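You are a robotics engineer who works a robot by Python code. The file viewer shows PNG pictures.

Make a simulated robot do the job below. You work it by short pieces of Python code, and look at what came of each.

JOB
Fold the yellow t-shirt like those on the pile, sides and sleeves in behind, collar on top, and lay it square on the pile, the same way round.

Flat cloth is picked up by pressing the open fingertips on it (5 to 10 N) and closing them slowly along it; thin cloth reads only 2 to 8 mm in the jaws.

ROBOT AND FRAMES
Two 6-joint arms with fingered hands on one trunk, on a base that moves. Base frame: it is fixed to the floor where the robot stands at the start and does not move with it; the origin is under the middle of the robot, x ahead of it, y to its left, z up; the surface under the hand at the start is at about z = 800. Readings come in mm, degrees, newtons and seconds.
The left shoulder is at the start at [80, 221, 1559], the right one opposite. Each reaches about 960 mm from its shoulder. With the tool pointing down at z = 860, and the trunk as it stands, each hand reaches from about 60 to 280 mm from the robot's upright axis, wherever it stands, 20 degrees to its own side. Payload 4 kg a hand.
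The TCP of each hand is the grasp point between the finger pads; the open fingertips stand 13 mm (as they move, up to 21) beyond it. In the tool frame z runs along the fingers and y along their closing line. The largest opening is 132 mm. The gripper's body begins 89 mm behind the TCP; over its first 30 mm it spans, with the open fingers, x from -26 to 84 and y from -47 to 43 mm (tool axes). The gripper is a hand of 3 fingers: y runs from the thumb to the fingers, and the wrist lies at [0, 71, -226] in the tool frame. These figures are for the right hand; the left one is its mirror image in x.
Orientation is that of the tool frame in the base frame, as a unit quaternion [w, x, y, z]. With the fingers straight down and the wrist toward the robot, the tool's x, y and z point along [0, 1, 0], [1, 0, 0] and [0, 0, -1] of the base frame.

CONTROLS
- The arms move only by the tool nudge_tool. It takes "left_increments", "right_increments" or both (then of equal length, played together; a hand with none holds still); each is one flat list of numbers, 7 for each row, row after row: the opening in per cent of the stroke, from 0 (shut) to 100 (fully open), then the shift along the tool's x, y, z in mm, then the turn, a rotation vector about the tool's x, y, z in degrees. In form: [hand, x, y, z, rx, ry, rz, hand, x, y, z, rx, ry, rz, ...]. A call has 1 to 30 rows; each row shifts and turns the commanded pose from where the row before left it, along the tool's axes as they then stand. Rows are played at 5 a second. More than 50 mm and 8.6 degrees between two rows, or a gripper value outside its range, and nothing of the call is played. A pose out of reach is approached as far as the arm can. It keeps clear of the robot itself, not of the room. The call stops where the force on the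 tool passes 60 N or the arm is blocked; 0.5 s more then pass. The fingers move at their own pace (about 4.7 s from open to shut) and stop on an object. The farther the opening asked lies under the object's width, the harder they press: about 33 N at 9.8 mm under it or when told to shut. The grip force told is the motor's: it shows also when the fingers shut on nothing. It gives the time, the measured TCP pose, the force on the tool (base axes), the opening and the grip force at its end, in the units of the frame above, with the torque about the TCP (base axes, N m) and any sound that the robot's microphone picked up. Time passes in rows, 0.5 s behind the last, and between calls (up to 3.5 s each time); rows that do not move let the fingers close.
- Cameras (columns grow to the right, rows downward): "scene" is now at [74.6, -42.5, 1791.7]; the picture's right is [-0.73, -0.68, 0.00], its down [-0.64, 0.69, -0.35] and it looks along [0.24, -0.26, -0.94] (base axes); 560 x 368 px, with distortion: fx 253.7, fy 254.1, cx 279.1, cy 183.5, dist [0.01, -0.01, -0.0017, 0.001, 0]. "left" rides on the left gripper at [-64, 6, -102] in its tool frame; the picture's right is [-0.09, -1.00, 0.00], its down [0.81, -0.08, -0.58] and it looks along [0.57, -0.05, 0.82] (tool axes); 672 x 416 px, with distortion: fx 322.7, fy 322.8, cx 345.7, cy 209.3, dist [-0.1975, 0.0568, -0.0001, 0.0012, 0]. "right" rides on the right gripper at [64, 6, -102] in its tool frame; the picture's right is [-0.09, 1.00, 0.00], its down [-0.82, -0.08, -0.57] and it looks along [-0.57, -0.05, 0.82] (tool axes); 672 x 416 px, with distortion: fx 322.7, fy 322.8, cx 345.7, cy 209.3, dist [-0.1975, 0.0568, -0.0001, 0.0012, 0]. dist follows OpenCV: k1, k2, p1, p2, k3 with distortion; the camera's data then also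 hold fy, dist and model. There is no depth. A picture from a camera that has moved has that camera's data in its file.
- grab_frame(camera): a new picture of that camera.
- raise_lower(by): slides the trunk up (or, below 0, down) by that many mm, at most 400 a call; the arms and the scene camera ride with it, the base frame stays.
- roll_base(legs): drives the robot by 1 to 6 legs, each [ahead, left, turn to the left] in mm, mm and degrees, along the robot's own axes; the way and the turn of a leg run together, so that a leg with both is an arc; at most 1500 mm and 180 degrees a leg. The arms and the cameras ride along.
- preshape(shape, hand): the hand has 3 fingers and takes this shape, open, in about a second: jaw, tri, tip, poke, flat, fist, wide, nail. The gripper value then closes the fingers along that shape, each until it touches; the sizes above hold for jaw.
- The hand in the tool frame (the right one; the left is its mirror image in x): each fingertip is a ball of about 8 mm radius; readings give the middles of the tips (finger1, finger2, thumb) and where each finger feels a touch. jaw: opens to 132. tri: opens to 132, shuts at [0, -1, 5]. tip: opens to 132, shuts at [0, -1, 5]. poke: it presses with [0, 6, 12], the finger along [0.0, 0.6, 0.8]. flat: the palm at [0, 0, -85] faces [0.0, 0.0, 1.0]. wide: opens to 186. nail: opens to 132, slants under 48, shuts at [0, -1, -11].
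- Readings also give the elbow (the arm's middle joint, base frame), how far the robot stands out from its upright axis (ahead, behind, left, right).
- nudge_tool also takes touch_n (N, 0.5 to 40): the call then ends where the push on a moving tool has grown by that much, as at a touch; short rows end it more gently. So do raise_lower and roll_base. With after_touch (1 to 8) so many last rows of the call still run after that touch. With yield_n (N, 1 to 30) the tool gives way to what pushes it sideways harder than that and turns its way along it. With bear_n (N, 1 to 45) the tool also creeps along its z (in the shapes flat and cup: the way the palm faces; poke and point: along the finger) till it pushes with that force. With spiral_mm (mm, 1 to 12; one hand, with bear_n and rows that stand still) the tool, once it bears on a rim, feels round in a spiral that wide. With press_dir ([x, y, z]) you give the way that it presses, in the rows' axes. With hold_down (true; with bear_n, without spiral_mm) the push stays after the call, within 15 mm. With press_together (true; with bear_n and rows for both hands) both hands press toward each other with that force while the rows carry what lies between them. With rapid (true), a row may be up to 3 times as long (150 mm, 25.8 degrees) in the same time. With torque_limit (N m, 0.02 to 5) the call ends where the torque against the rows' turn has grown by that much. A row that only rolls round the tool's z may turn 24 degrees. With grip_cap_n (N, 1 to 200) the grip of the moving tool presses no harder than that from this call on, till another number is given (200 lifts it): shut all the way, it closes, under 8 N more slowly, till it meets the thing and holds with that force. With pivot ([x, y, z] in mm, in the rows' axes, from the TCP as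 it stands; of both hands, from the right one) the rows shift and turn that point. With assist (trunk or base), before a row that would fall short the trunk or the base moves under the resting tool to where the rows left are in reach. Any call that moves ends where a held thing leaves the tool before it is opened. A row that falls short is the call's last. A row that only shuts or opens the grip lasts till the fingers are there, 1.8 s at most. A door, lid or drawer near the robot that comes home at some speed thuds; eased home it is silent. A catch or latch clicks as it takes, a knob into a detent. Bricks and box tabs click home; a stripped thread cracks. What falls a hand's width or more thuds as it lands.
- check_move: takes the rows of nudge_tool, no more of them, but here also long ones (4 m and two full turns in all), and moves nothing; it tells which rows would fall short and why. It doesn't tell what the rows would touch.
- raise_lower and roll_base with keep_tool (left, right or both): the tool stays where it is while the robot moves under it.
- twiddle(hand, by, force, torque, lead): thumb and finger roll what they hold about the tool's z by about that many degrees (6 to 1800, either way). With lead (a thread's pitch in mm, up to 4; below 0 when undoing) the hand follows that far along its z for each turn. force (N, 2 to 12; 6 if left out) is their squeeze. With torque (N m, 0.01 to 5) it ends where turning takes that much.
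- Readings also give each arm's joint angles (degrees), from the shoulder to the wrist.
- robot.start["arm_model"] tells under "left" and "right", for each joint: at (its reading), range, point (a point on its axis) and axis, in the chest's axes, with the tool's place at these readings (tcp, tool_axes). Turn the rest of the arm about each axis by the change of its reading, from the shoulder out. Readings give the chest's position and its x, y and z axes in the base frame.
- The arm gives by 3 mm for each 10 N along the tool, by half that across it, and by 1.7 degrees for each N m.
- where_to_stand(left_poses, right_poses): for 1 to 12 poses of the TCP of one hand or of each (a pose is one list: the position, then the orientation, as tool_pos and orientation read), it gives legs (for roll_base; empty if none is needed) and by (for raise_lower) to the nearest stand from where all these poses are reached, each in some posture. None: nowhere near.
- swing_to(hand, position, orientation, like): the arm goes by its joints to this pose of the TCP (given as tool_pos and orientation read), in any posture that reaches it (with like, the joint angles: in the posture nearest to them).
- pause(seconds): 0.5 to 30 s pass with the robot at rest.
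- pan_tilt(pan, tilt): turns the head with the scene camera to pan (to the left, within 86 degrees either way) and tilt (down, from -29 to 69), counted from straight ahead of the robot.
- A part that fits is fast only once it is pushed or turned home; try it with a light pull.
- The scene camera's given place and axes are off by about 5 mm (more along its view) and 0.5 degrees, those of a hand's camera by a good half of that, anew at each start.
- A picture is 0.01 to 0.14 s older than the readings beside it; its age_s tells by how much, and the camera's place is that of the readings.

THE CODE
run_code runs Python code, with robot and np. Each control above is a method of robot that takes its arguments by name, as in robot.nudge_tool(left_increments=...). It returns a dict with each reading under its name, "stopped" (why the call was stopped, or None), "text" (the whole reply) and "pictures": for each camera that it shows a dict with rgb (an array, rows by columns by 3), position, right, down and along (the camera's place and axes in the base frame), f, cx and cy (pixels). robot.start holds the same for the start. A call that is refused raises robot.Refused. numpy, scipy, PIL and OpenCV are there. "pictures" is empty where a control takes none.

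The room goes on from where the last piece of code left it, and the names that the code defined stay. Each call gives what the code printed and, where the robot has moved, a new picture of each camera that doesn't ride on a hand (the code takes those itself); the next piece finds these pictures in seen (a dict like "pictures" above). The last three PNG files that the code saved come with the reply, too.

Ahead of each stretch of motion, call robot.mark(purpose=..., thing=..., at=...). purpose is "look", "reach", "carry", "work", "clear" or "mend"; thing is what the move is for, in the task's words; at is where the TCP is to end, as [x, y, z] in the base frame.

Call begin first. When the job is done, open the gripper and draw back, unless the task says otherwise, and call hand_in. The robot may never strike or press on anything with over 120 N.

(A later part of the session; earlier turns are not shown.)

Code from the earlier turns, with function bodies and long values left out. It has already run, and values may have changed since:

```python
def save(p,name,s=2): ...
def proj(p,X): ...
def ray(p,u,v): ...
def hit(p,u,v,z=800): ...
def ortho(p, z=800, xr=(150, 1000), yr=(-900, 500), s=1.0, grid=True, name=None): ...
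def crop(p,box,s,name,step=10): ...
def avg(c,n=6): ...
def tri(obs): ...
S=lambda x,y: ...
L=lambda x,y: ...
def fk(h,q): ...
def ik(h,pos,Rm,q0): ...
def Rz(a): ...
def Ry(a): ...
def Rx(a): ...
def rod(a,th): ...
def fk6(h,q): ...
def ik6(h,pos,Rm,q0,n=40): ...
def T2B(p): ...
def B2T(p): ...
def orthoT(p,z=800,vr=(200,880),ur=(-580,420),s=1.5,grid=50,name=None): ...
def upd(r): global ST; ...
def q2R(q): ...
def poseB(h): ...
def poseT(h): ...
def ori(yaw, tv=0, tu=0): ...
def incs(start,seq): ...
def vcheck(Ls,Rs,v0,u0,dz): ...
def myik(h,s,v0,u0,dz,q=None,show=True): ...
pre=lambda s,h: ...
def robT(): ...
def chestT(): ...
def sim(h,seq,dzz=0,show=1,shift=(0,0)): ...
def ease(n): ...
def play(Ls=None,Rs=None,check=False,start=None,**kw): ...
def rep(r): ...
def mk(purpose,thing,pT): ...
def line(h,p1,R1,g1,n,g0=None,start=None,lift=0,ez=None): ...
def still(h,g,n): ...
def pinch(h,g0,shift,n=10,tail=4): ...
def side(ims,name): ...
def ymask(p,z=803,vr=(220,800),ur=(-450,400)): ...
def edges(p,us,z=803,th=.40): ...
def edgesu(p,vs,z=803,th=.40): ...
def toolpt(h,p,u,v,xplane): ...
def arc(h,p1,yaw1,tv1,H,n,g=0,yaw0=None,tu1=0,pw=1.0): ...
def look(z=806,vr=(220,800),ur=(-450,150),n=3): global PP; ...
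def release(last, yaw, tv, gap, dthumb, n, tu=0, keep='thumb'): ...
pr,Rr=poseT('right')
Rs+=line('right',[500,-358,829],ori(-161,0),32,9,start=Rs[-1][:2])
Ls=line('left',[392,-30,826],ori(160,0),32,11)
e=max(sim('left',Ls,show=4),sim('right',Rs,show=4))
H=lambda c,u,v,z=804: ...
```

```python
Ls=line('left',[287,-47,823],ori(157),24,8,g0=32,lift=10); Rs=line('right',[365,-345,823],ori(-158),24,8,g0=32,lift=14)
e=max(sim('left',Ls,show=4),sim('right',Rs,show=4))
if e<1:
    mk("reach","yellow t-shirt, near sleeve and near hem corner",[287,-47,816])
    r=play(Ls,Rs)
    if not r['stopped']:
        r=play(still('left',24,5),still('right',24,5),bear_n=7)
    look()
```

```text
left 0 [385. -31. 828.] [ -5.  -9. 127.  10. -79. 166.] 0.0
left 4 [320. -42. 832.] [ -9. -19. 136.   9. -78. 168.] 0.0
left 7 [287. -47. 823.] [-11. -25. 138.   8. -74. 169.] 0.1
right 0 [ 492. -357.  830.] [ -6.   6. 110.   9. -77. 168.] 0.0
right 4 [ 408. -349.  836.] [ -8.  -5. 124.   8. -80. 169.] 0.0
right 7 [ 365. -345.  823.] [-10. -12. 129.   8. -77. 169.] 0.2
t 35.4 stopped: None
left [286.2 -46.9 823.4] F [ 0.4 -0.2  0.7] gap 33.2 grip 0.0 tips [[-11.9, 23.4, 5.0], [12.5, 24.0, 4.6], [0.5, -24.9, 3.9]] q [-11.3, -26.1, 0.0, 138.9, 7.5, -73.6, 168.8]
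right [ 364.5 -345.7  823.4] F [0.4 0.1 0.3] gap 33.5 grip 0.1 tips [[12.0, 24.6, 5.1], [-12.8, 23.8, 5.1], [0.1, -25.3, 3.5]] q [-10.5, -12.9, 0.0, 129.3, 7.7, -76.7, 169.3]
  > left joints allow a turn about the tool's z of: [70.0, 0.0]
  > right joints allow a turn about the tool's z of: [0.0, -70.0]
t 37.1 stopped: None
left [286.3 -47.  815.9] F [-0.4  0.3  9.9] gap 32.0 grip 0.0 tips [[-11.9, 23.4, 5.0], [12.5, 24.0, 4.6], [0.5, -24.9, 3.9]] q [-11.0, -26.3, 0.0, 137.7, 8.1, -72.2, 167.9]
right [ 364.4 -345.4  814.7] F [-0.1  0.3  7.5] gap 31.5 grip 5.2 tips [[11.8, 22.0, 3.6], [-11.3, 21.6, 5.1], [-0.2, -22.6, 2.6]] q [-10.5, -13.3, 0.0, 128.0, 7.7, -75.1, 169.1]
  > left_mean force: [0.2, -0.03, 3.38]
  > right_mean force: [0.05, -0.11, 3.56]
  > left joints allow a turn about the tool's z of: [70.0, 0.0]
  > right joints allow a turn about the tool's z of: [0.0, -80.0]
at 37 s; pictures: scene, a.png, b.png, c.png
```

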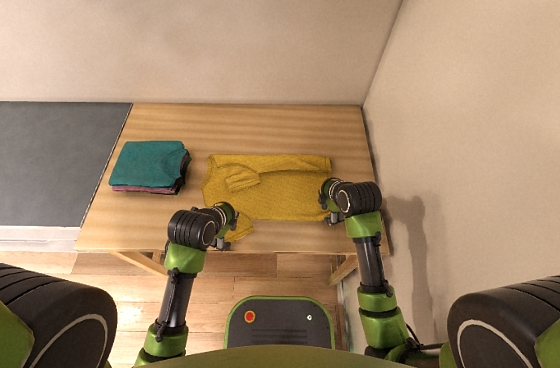

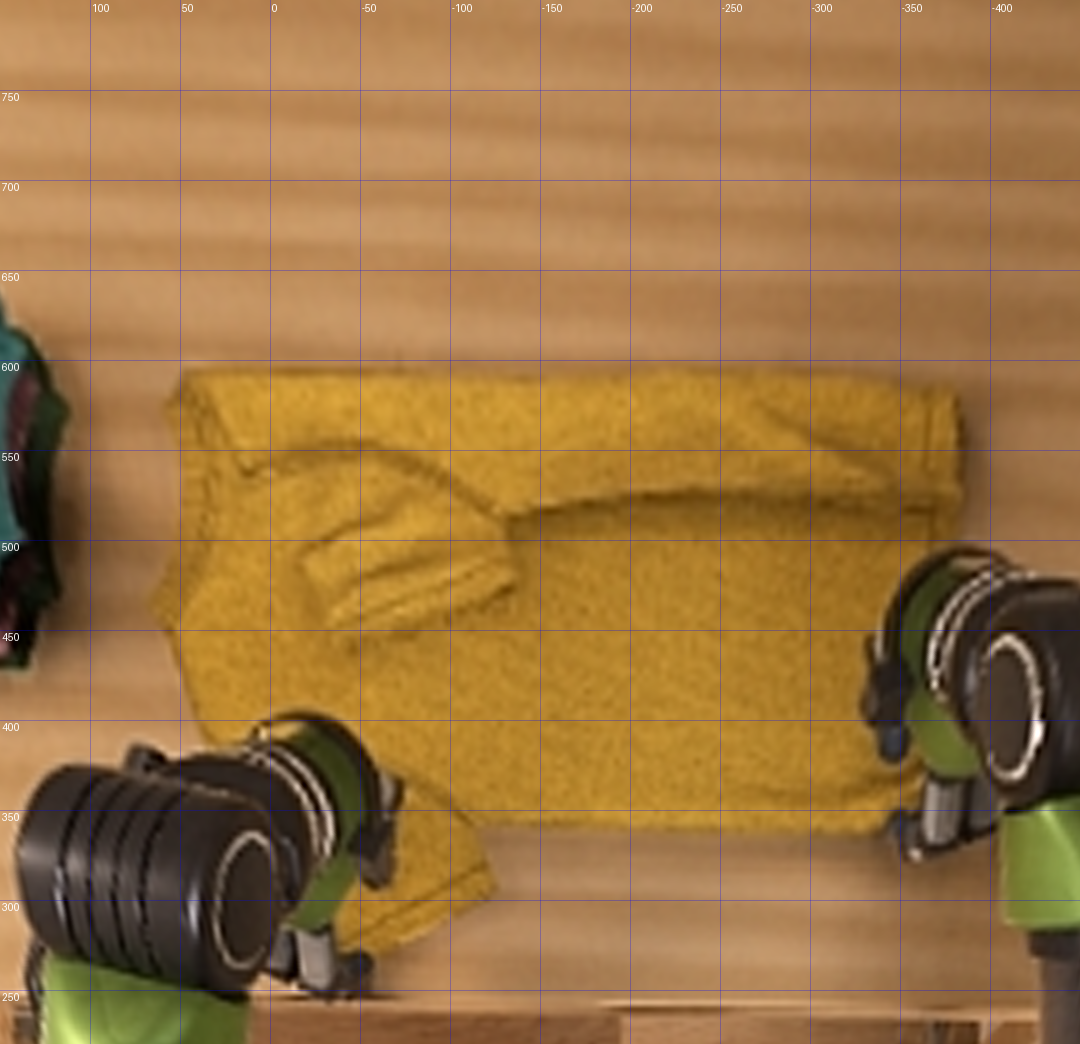

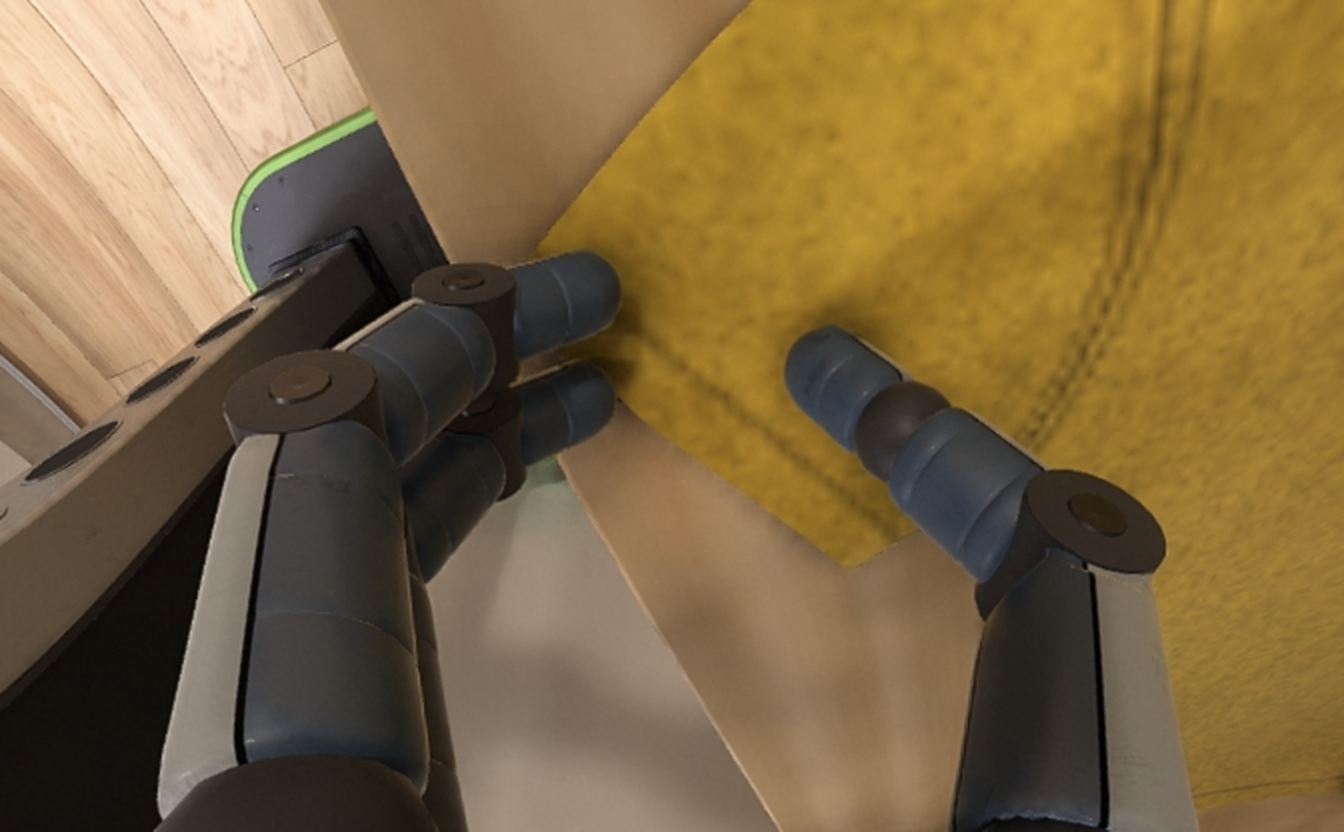

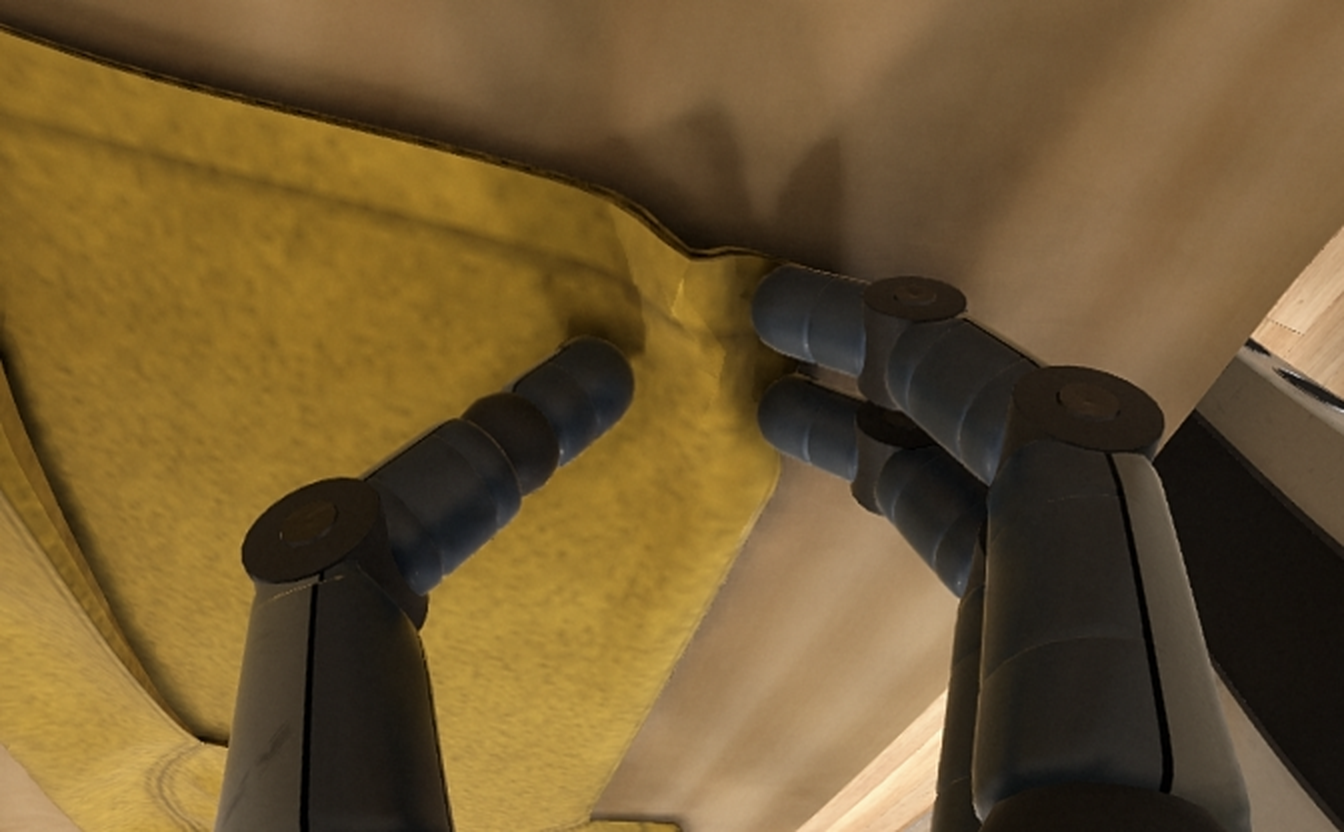

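```python
mk("work","yellow t-shirt, pinch near side",[304,-54,813])
r=play(pinch('left',24,-18,n=8,tail=3),pinch('right',23,-16,n=8,tail=3),bear_n=7)
look()
edges(PP['scene'],[-150,-250,-300])
```

```text
t 39.6 stopped: None
left [302.1 -53.3 811.8] F [-1.9 -0.2  6.9] gap 5.0 grip 33.2 tips [[-12.5, 2.9, 0.9], [12.2, 3.5, 1.7], [0.5, 1.5, -2.5]] q [-11.9, -23.5, 0.0, 135.3, 7.5, -72.4, 168.8]
right [ 378.6 -339.7  811.9] F [-2.2 -0.1  6.6] gap 11.5 grip 33.0 tips [[11.7, 7.5, 2.1], [-11.5, 6.6, 2.3], [-0.1, -5.1, -1.6]] q [-11.1, -10.8, 0.0, 125.5, 7.2, -75.2, 169.7]
  > left_mean force: [-1.72, 0.55, 6.66]
  > right_mean force: [-1.99, 0.34, 6.84]
  > left joints allow a turn about the tool's z of: [70.0, 0.0]
  > right joints allow a turn about the tool's z of: [0.0, -80.0]
u -150 runs [np.int64(593), np.int64(339), np.int64(236), np.int64(229)]
u -250 runs [np.int64(597), np.int64(342), np.int64(241), np.int64(238)]
u -300 runs [np.int64(595), np.int64(349)]
at 40 s; pictures: scene, a.png, b.png, c.png
```

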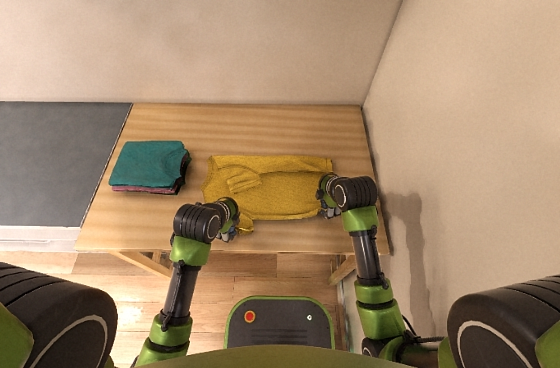

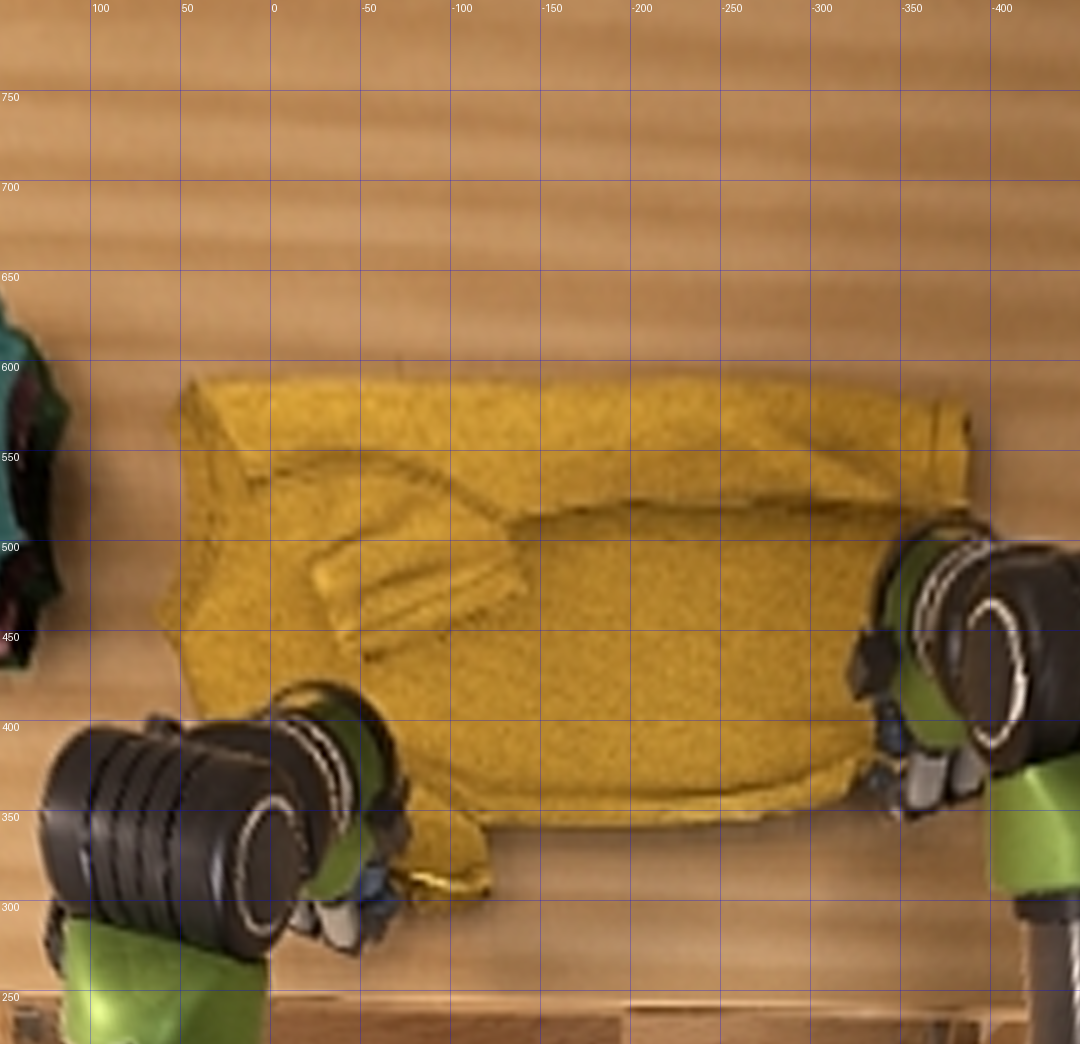

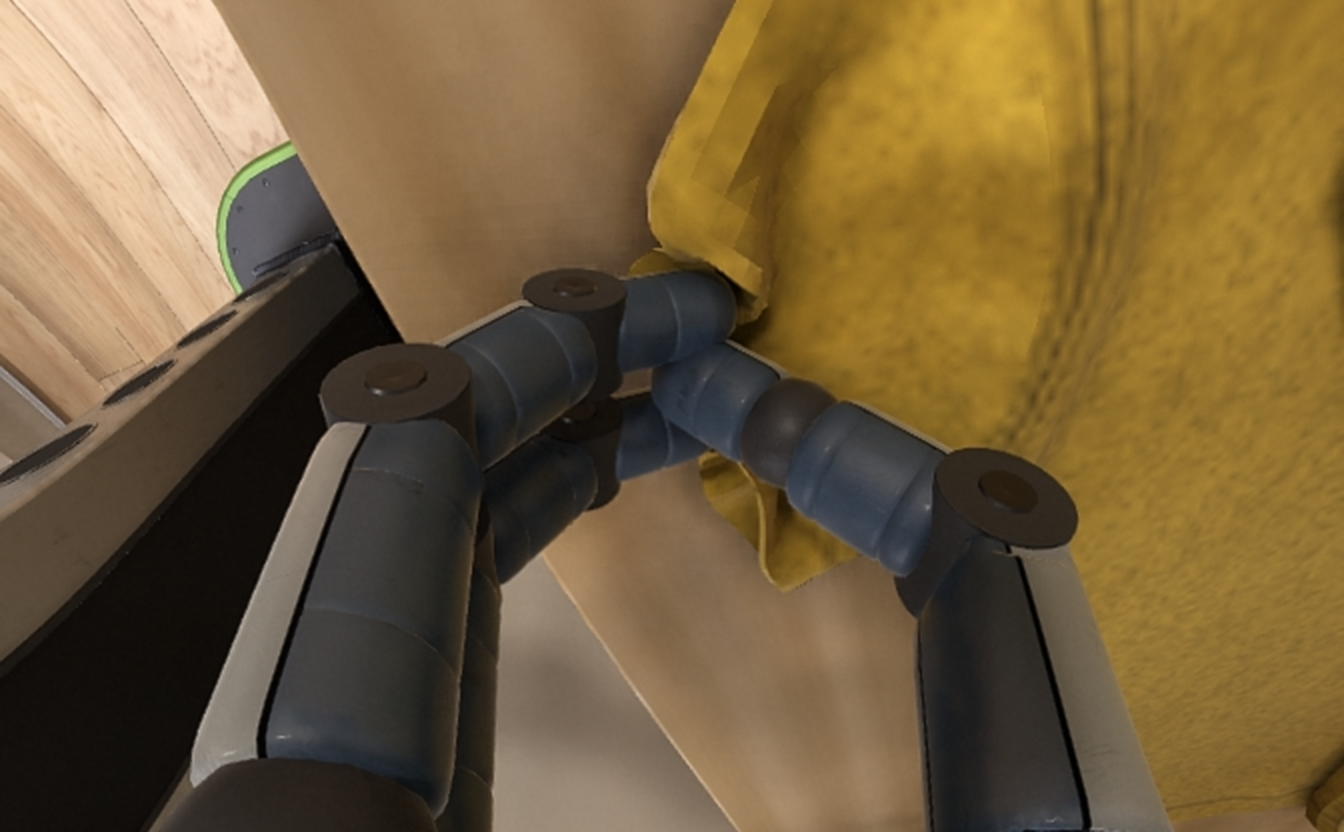

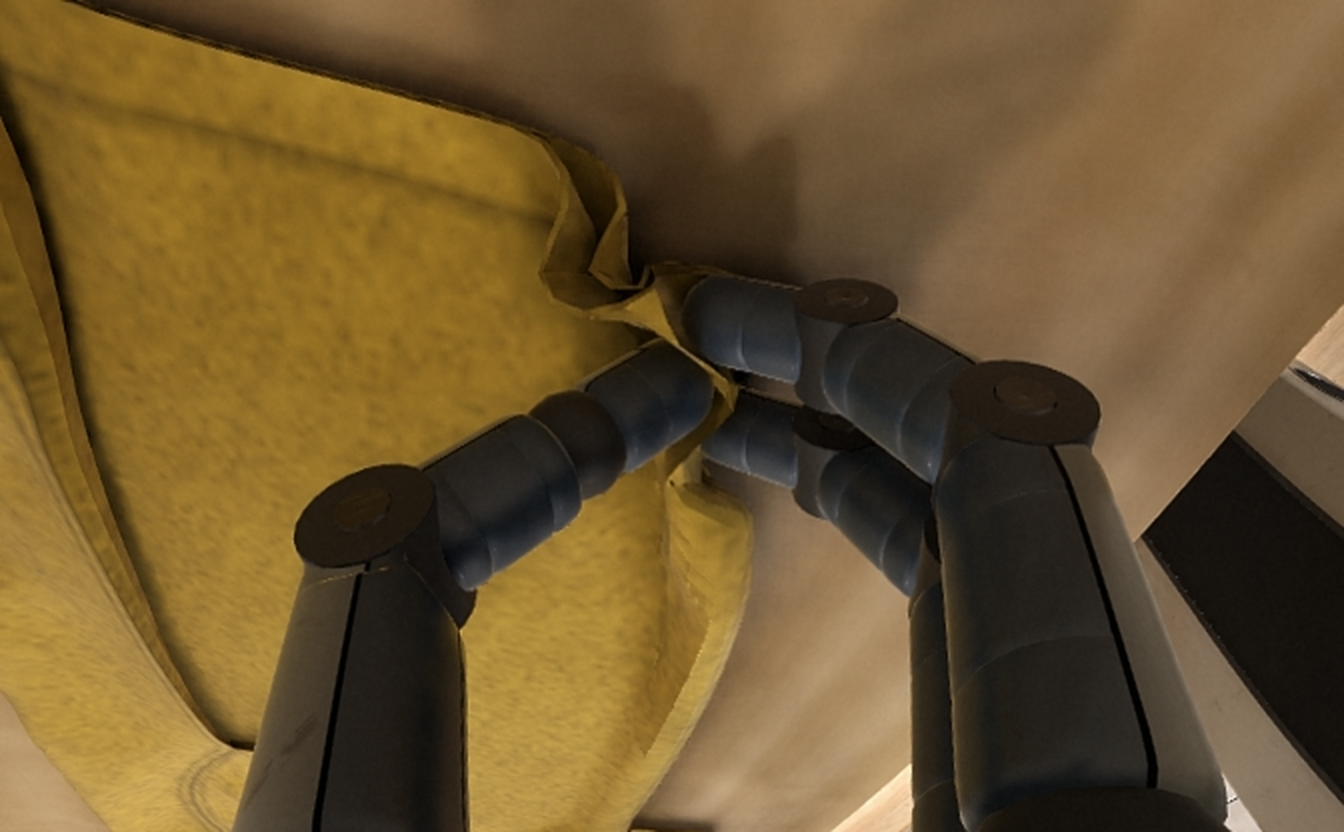

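```python
La=arc('left',[500,-53,838],152,26,66,16); Ra=arc('right',[421,-340,832],-155,24,16,16)
e=max(sim('left',La,show=4),sim('right',Ra,show=4))
if e<1:
    mk("work","yellow t-shirt, fold near side in",La[-1][0])
    r=play(La[:4],Ra[:4]); look()
```

```text
left 0 [303. -53. 818.] [-12. -22. 135.   8. -75. 169.] 0.0
left 4 [329. -53. 860.] [ -9. -10. 135.  11. -91. 169.] 0.0
left 8 [430. -53. 892.] [  -6.   12.  115.   15. -104.  169.] 0.0
left 12 [494. -53. 860.] [  -5.   23.   93.   16. -101.  166.] 0.0
left 15 [500. -53. 838.] [ -4.  25.  86.  17. -99. 165.] 0.1
right 0 [ 379. -340.  814.] [-10. -10. 125.   8. -76. 169.] 0.1
right 4 [ 384. -340.  826.] [ -9.  -5. 123.   9. -84. 170.] 0.0
right 8 [ 406. -340.  840.] [ -8.   4. 116.  12. -95. 170.] 0.0
right 12 [ 420. -340.  837.] [  -7.   10.  108.   14. -100.  170.] 0.1
right 15 [ 421. -340.  832.] [  -7.   12.  105.   14. -101.  170.] 0.0
t 41.6 stopped: None
left [317.7 -54.  844.5] F [ 0.6 -0.8 -0.5] gap 3.0 grip 32.9 tips [[-12.1, 2.2, 0.9], [12.1, 2.4, 1.4], [-0.1, 2.6, -3.0]] q [-10.1, -15.9, 0.0, 136.4, 9.5, -85.4, 169.1]
right [ 382.5 -339.3  818.3] F [0.2 0.1 0.3] gap 10.8 grip 33.2 tips [[11.7, 7.5, 2.1], [-11.5, 6.6, 2.3], [-0.1, -5.1, -1.6]] q [-10.5, -7.1, 0.0, 124.0, 8.4, -81.8, 169.8]
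  > left joints allow a turn about the tool's z of: [60.0, 0.0]
  > right joints allow a turn about the tool's z of: [0.0, -70.0]
at 42 s; pictures: scene, a.png, b.png, c.png
```

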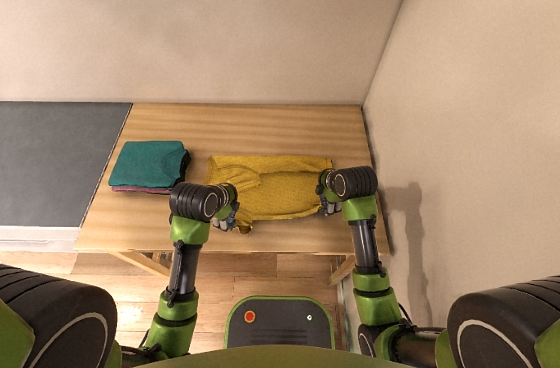

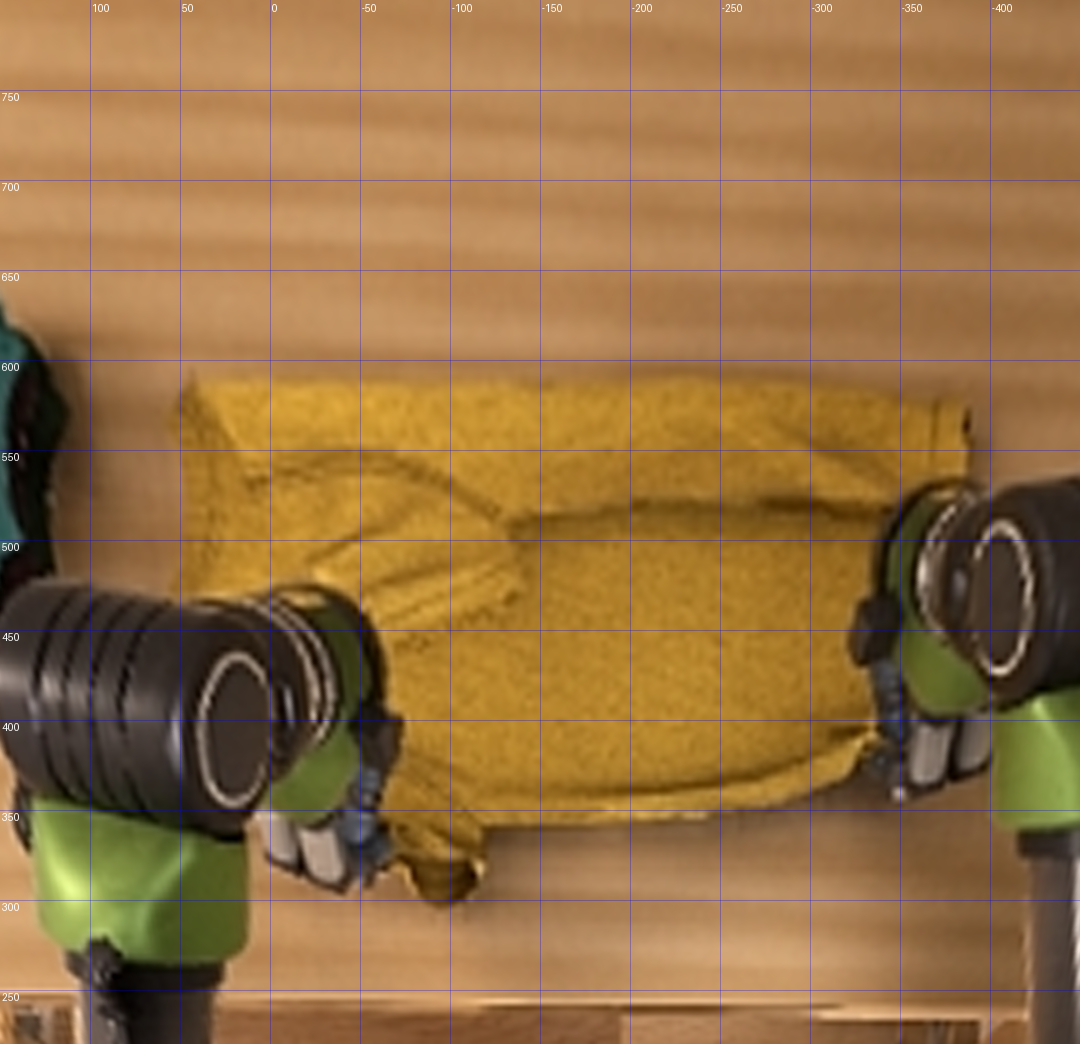

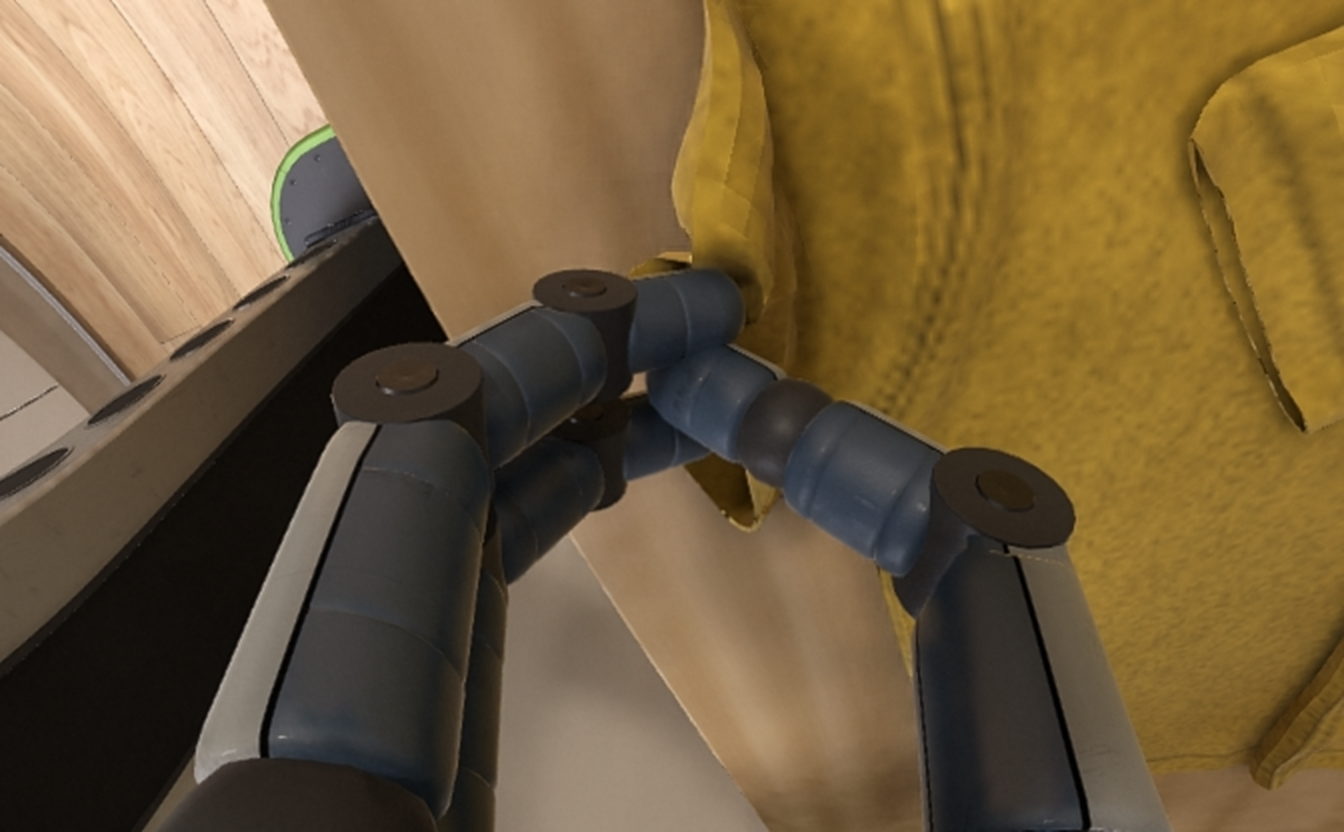

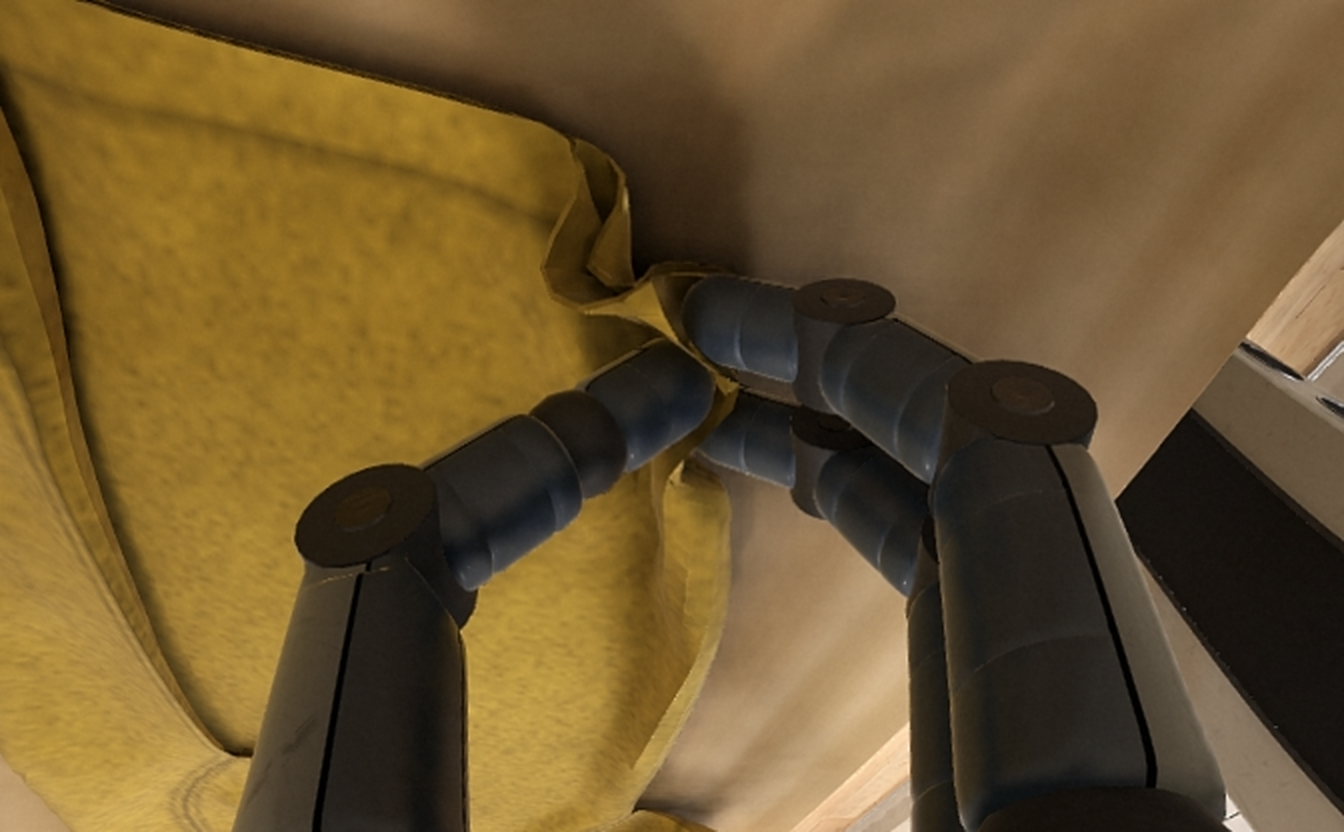

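```python
r=play(La[4:],Ra[4:]); look()
```

```text
t 43.4 stopped: stopped in row 6 (left hand): the held thing left the tool; the commanded pose is now the measured one
left [436.5 -52.9 890. ] F [ 0.6 -0.7  0.4] gap 0.0 grip 7.7 tips [[-12.3, 2.4, 4.4], [12.1, 1.6, 3.6], [-0.1, 1.2, -0.5]] q [-5.5, 12.7, 0.0, 114.8, 15.1, -104.7, 168.8]
right [ 407.1 -339.9  840.3] F [0.8 0.2 0.5] gap 10.8 grip 33.6 tips [[11.7, 7.5, 2.1], [-11.5, 6.6, 2.3], [0.5, -4.3, -1.0]] q [-8.2, 4.2, 0.0, 116.6, 11.8, -95.9, 170.6]
  > left joints allow a turn about the tool's z of: [40.0, 0.0]
  > right joints allow a turn about the tool's z of: [0.0, -60.0]
  > stopped in row 6 (left hand): the held thing left the tool; the commanded pose is now the measured one
at 44 s; pictures: scene, a.png, b.png, c.png
```

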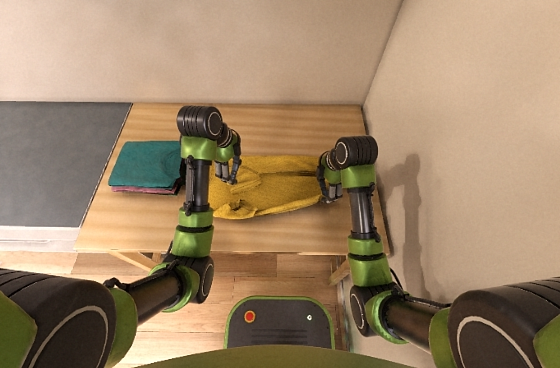

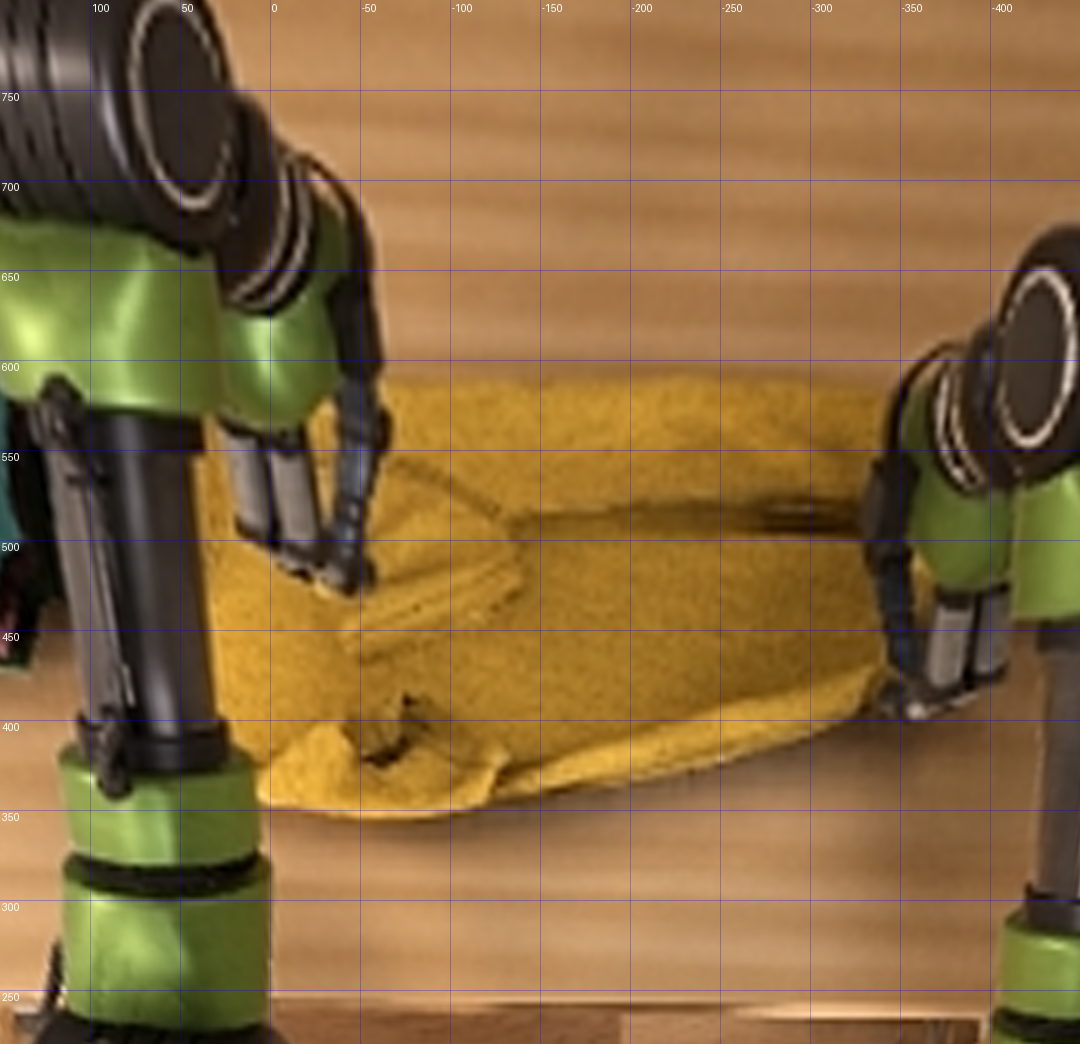

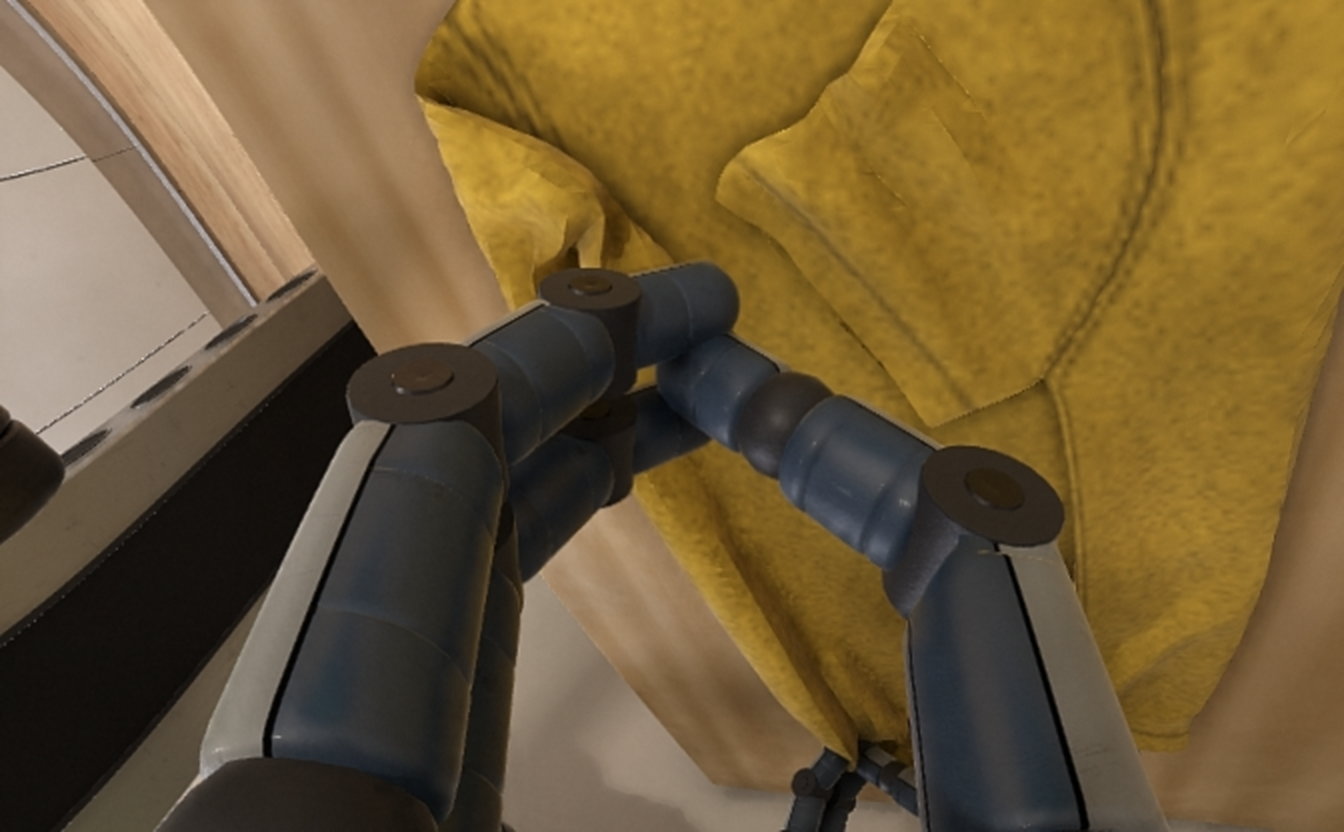

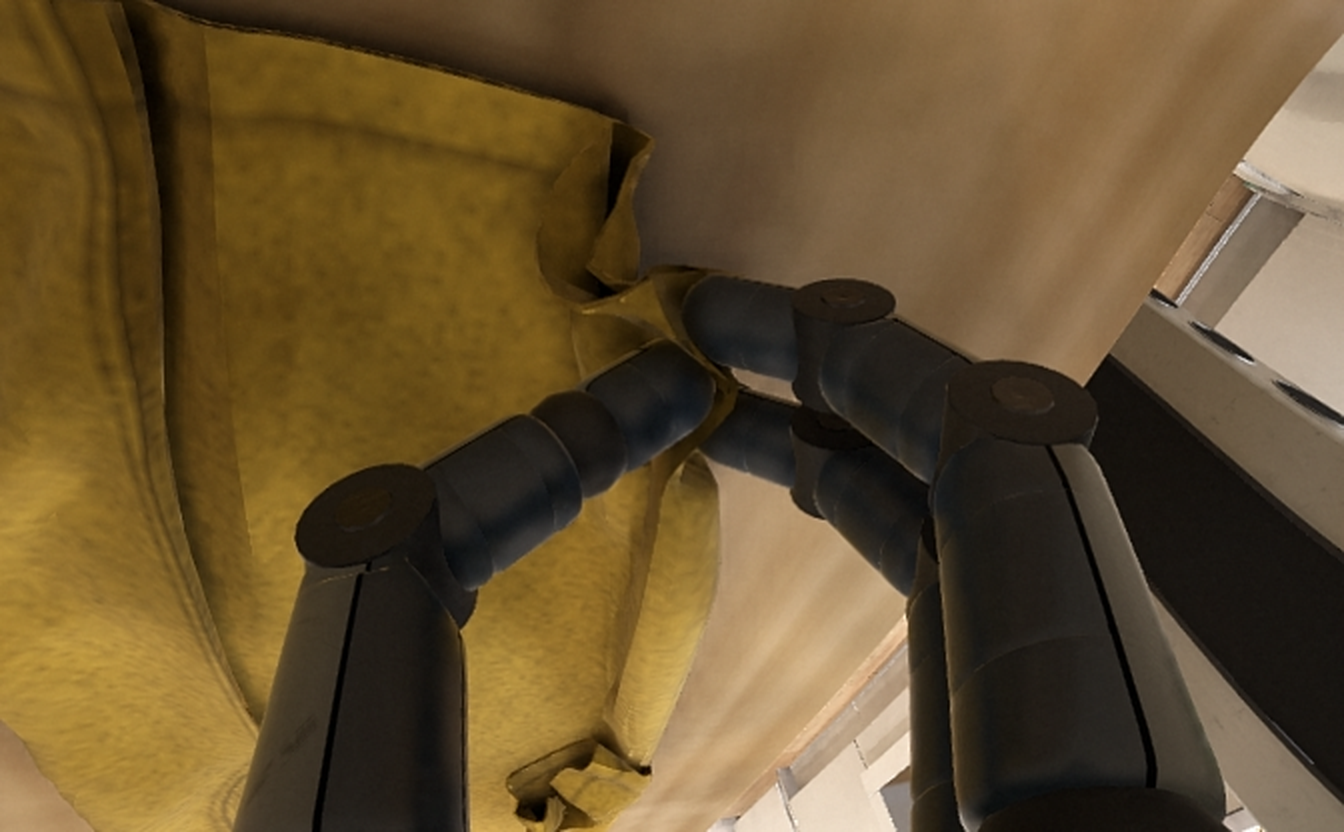

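```python
Pold=PP
Ls=line('left',[378,-50,880],ori(156),40,7,g0=10)
Ls=[(p,R,max(g,20)) for p,R,g in Ls]
e=sim('left',Ls,show=4)
if e<1:
    mk("mend","yellow t-shirt, near sleeve",[385,-55,825])
    r=play(Ls,None); look()
crop(PP['right'],(230,340,350,416),10,'c.png')
```

```text
left 0 [432. -53. 889.] [  -6.   12.  115.   15. -103.  169.] 0.1
left 4 [390. -51. 882.] [ -7.  -2. 130.  11. -93. 168.] 0.0
left 6 [378. -50. 880.] [ -8.  -6. 133.  10. -89. 167.] 0.0
t 45.6 stopped: None
left [378.2 -50.  880.2] F [ 0.7 -0.1 -0.2] gap 51.5 grip 0.1 tips [[-12.4, 34.2, 6.1], [11.3, 34.6, 6.4], [-0.3, -34.6, 3.9]] q [-7.9, -6.5, 0.0, 134.1, 10.2, -88.6, 167.5]
right [ 407.7 -339.8  839.9] F [0.5 0.3 0.5] gap 10.8 grip 32.9 tips [[11.7, 7.5, 2.1], [-11.5, 6.6, 2.3], [0.5, -4.3, -1.0]] q [-8.1, 4.2, 0.0, 116.4, 11.8, -95.7, 170.5]
  > left joints allow a turn about the tool's z of: [60.0, 0.0]
at 46 s; pictures: scene, a.png, b.png, c.png
```

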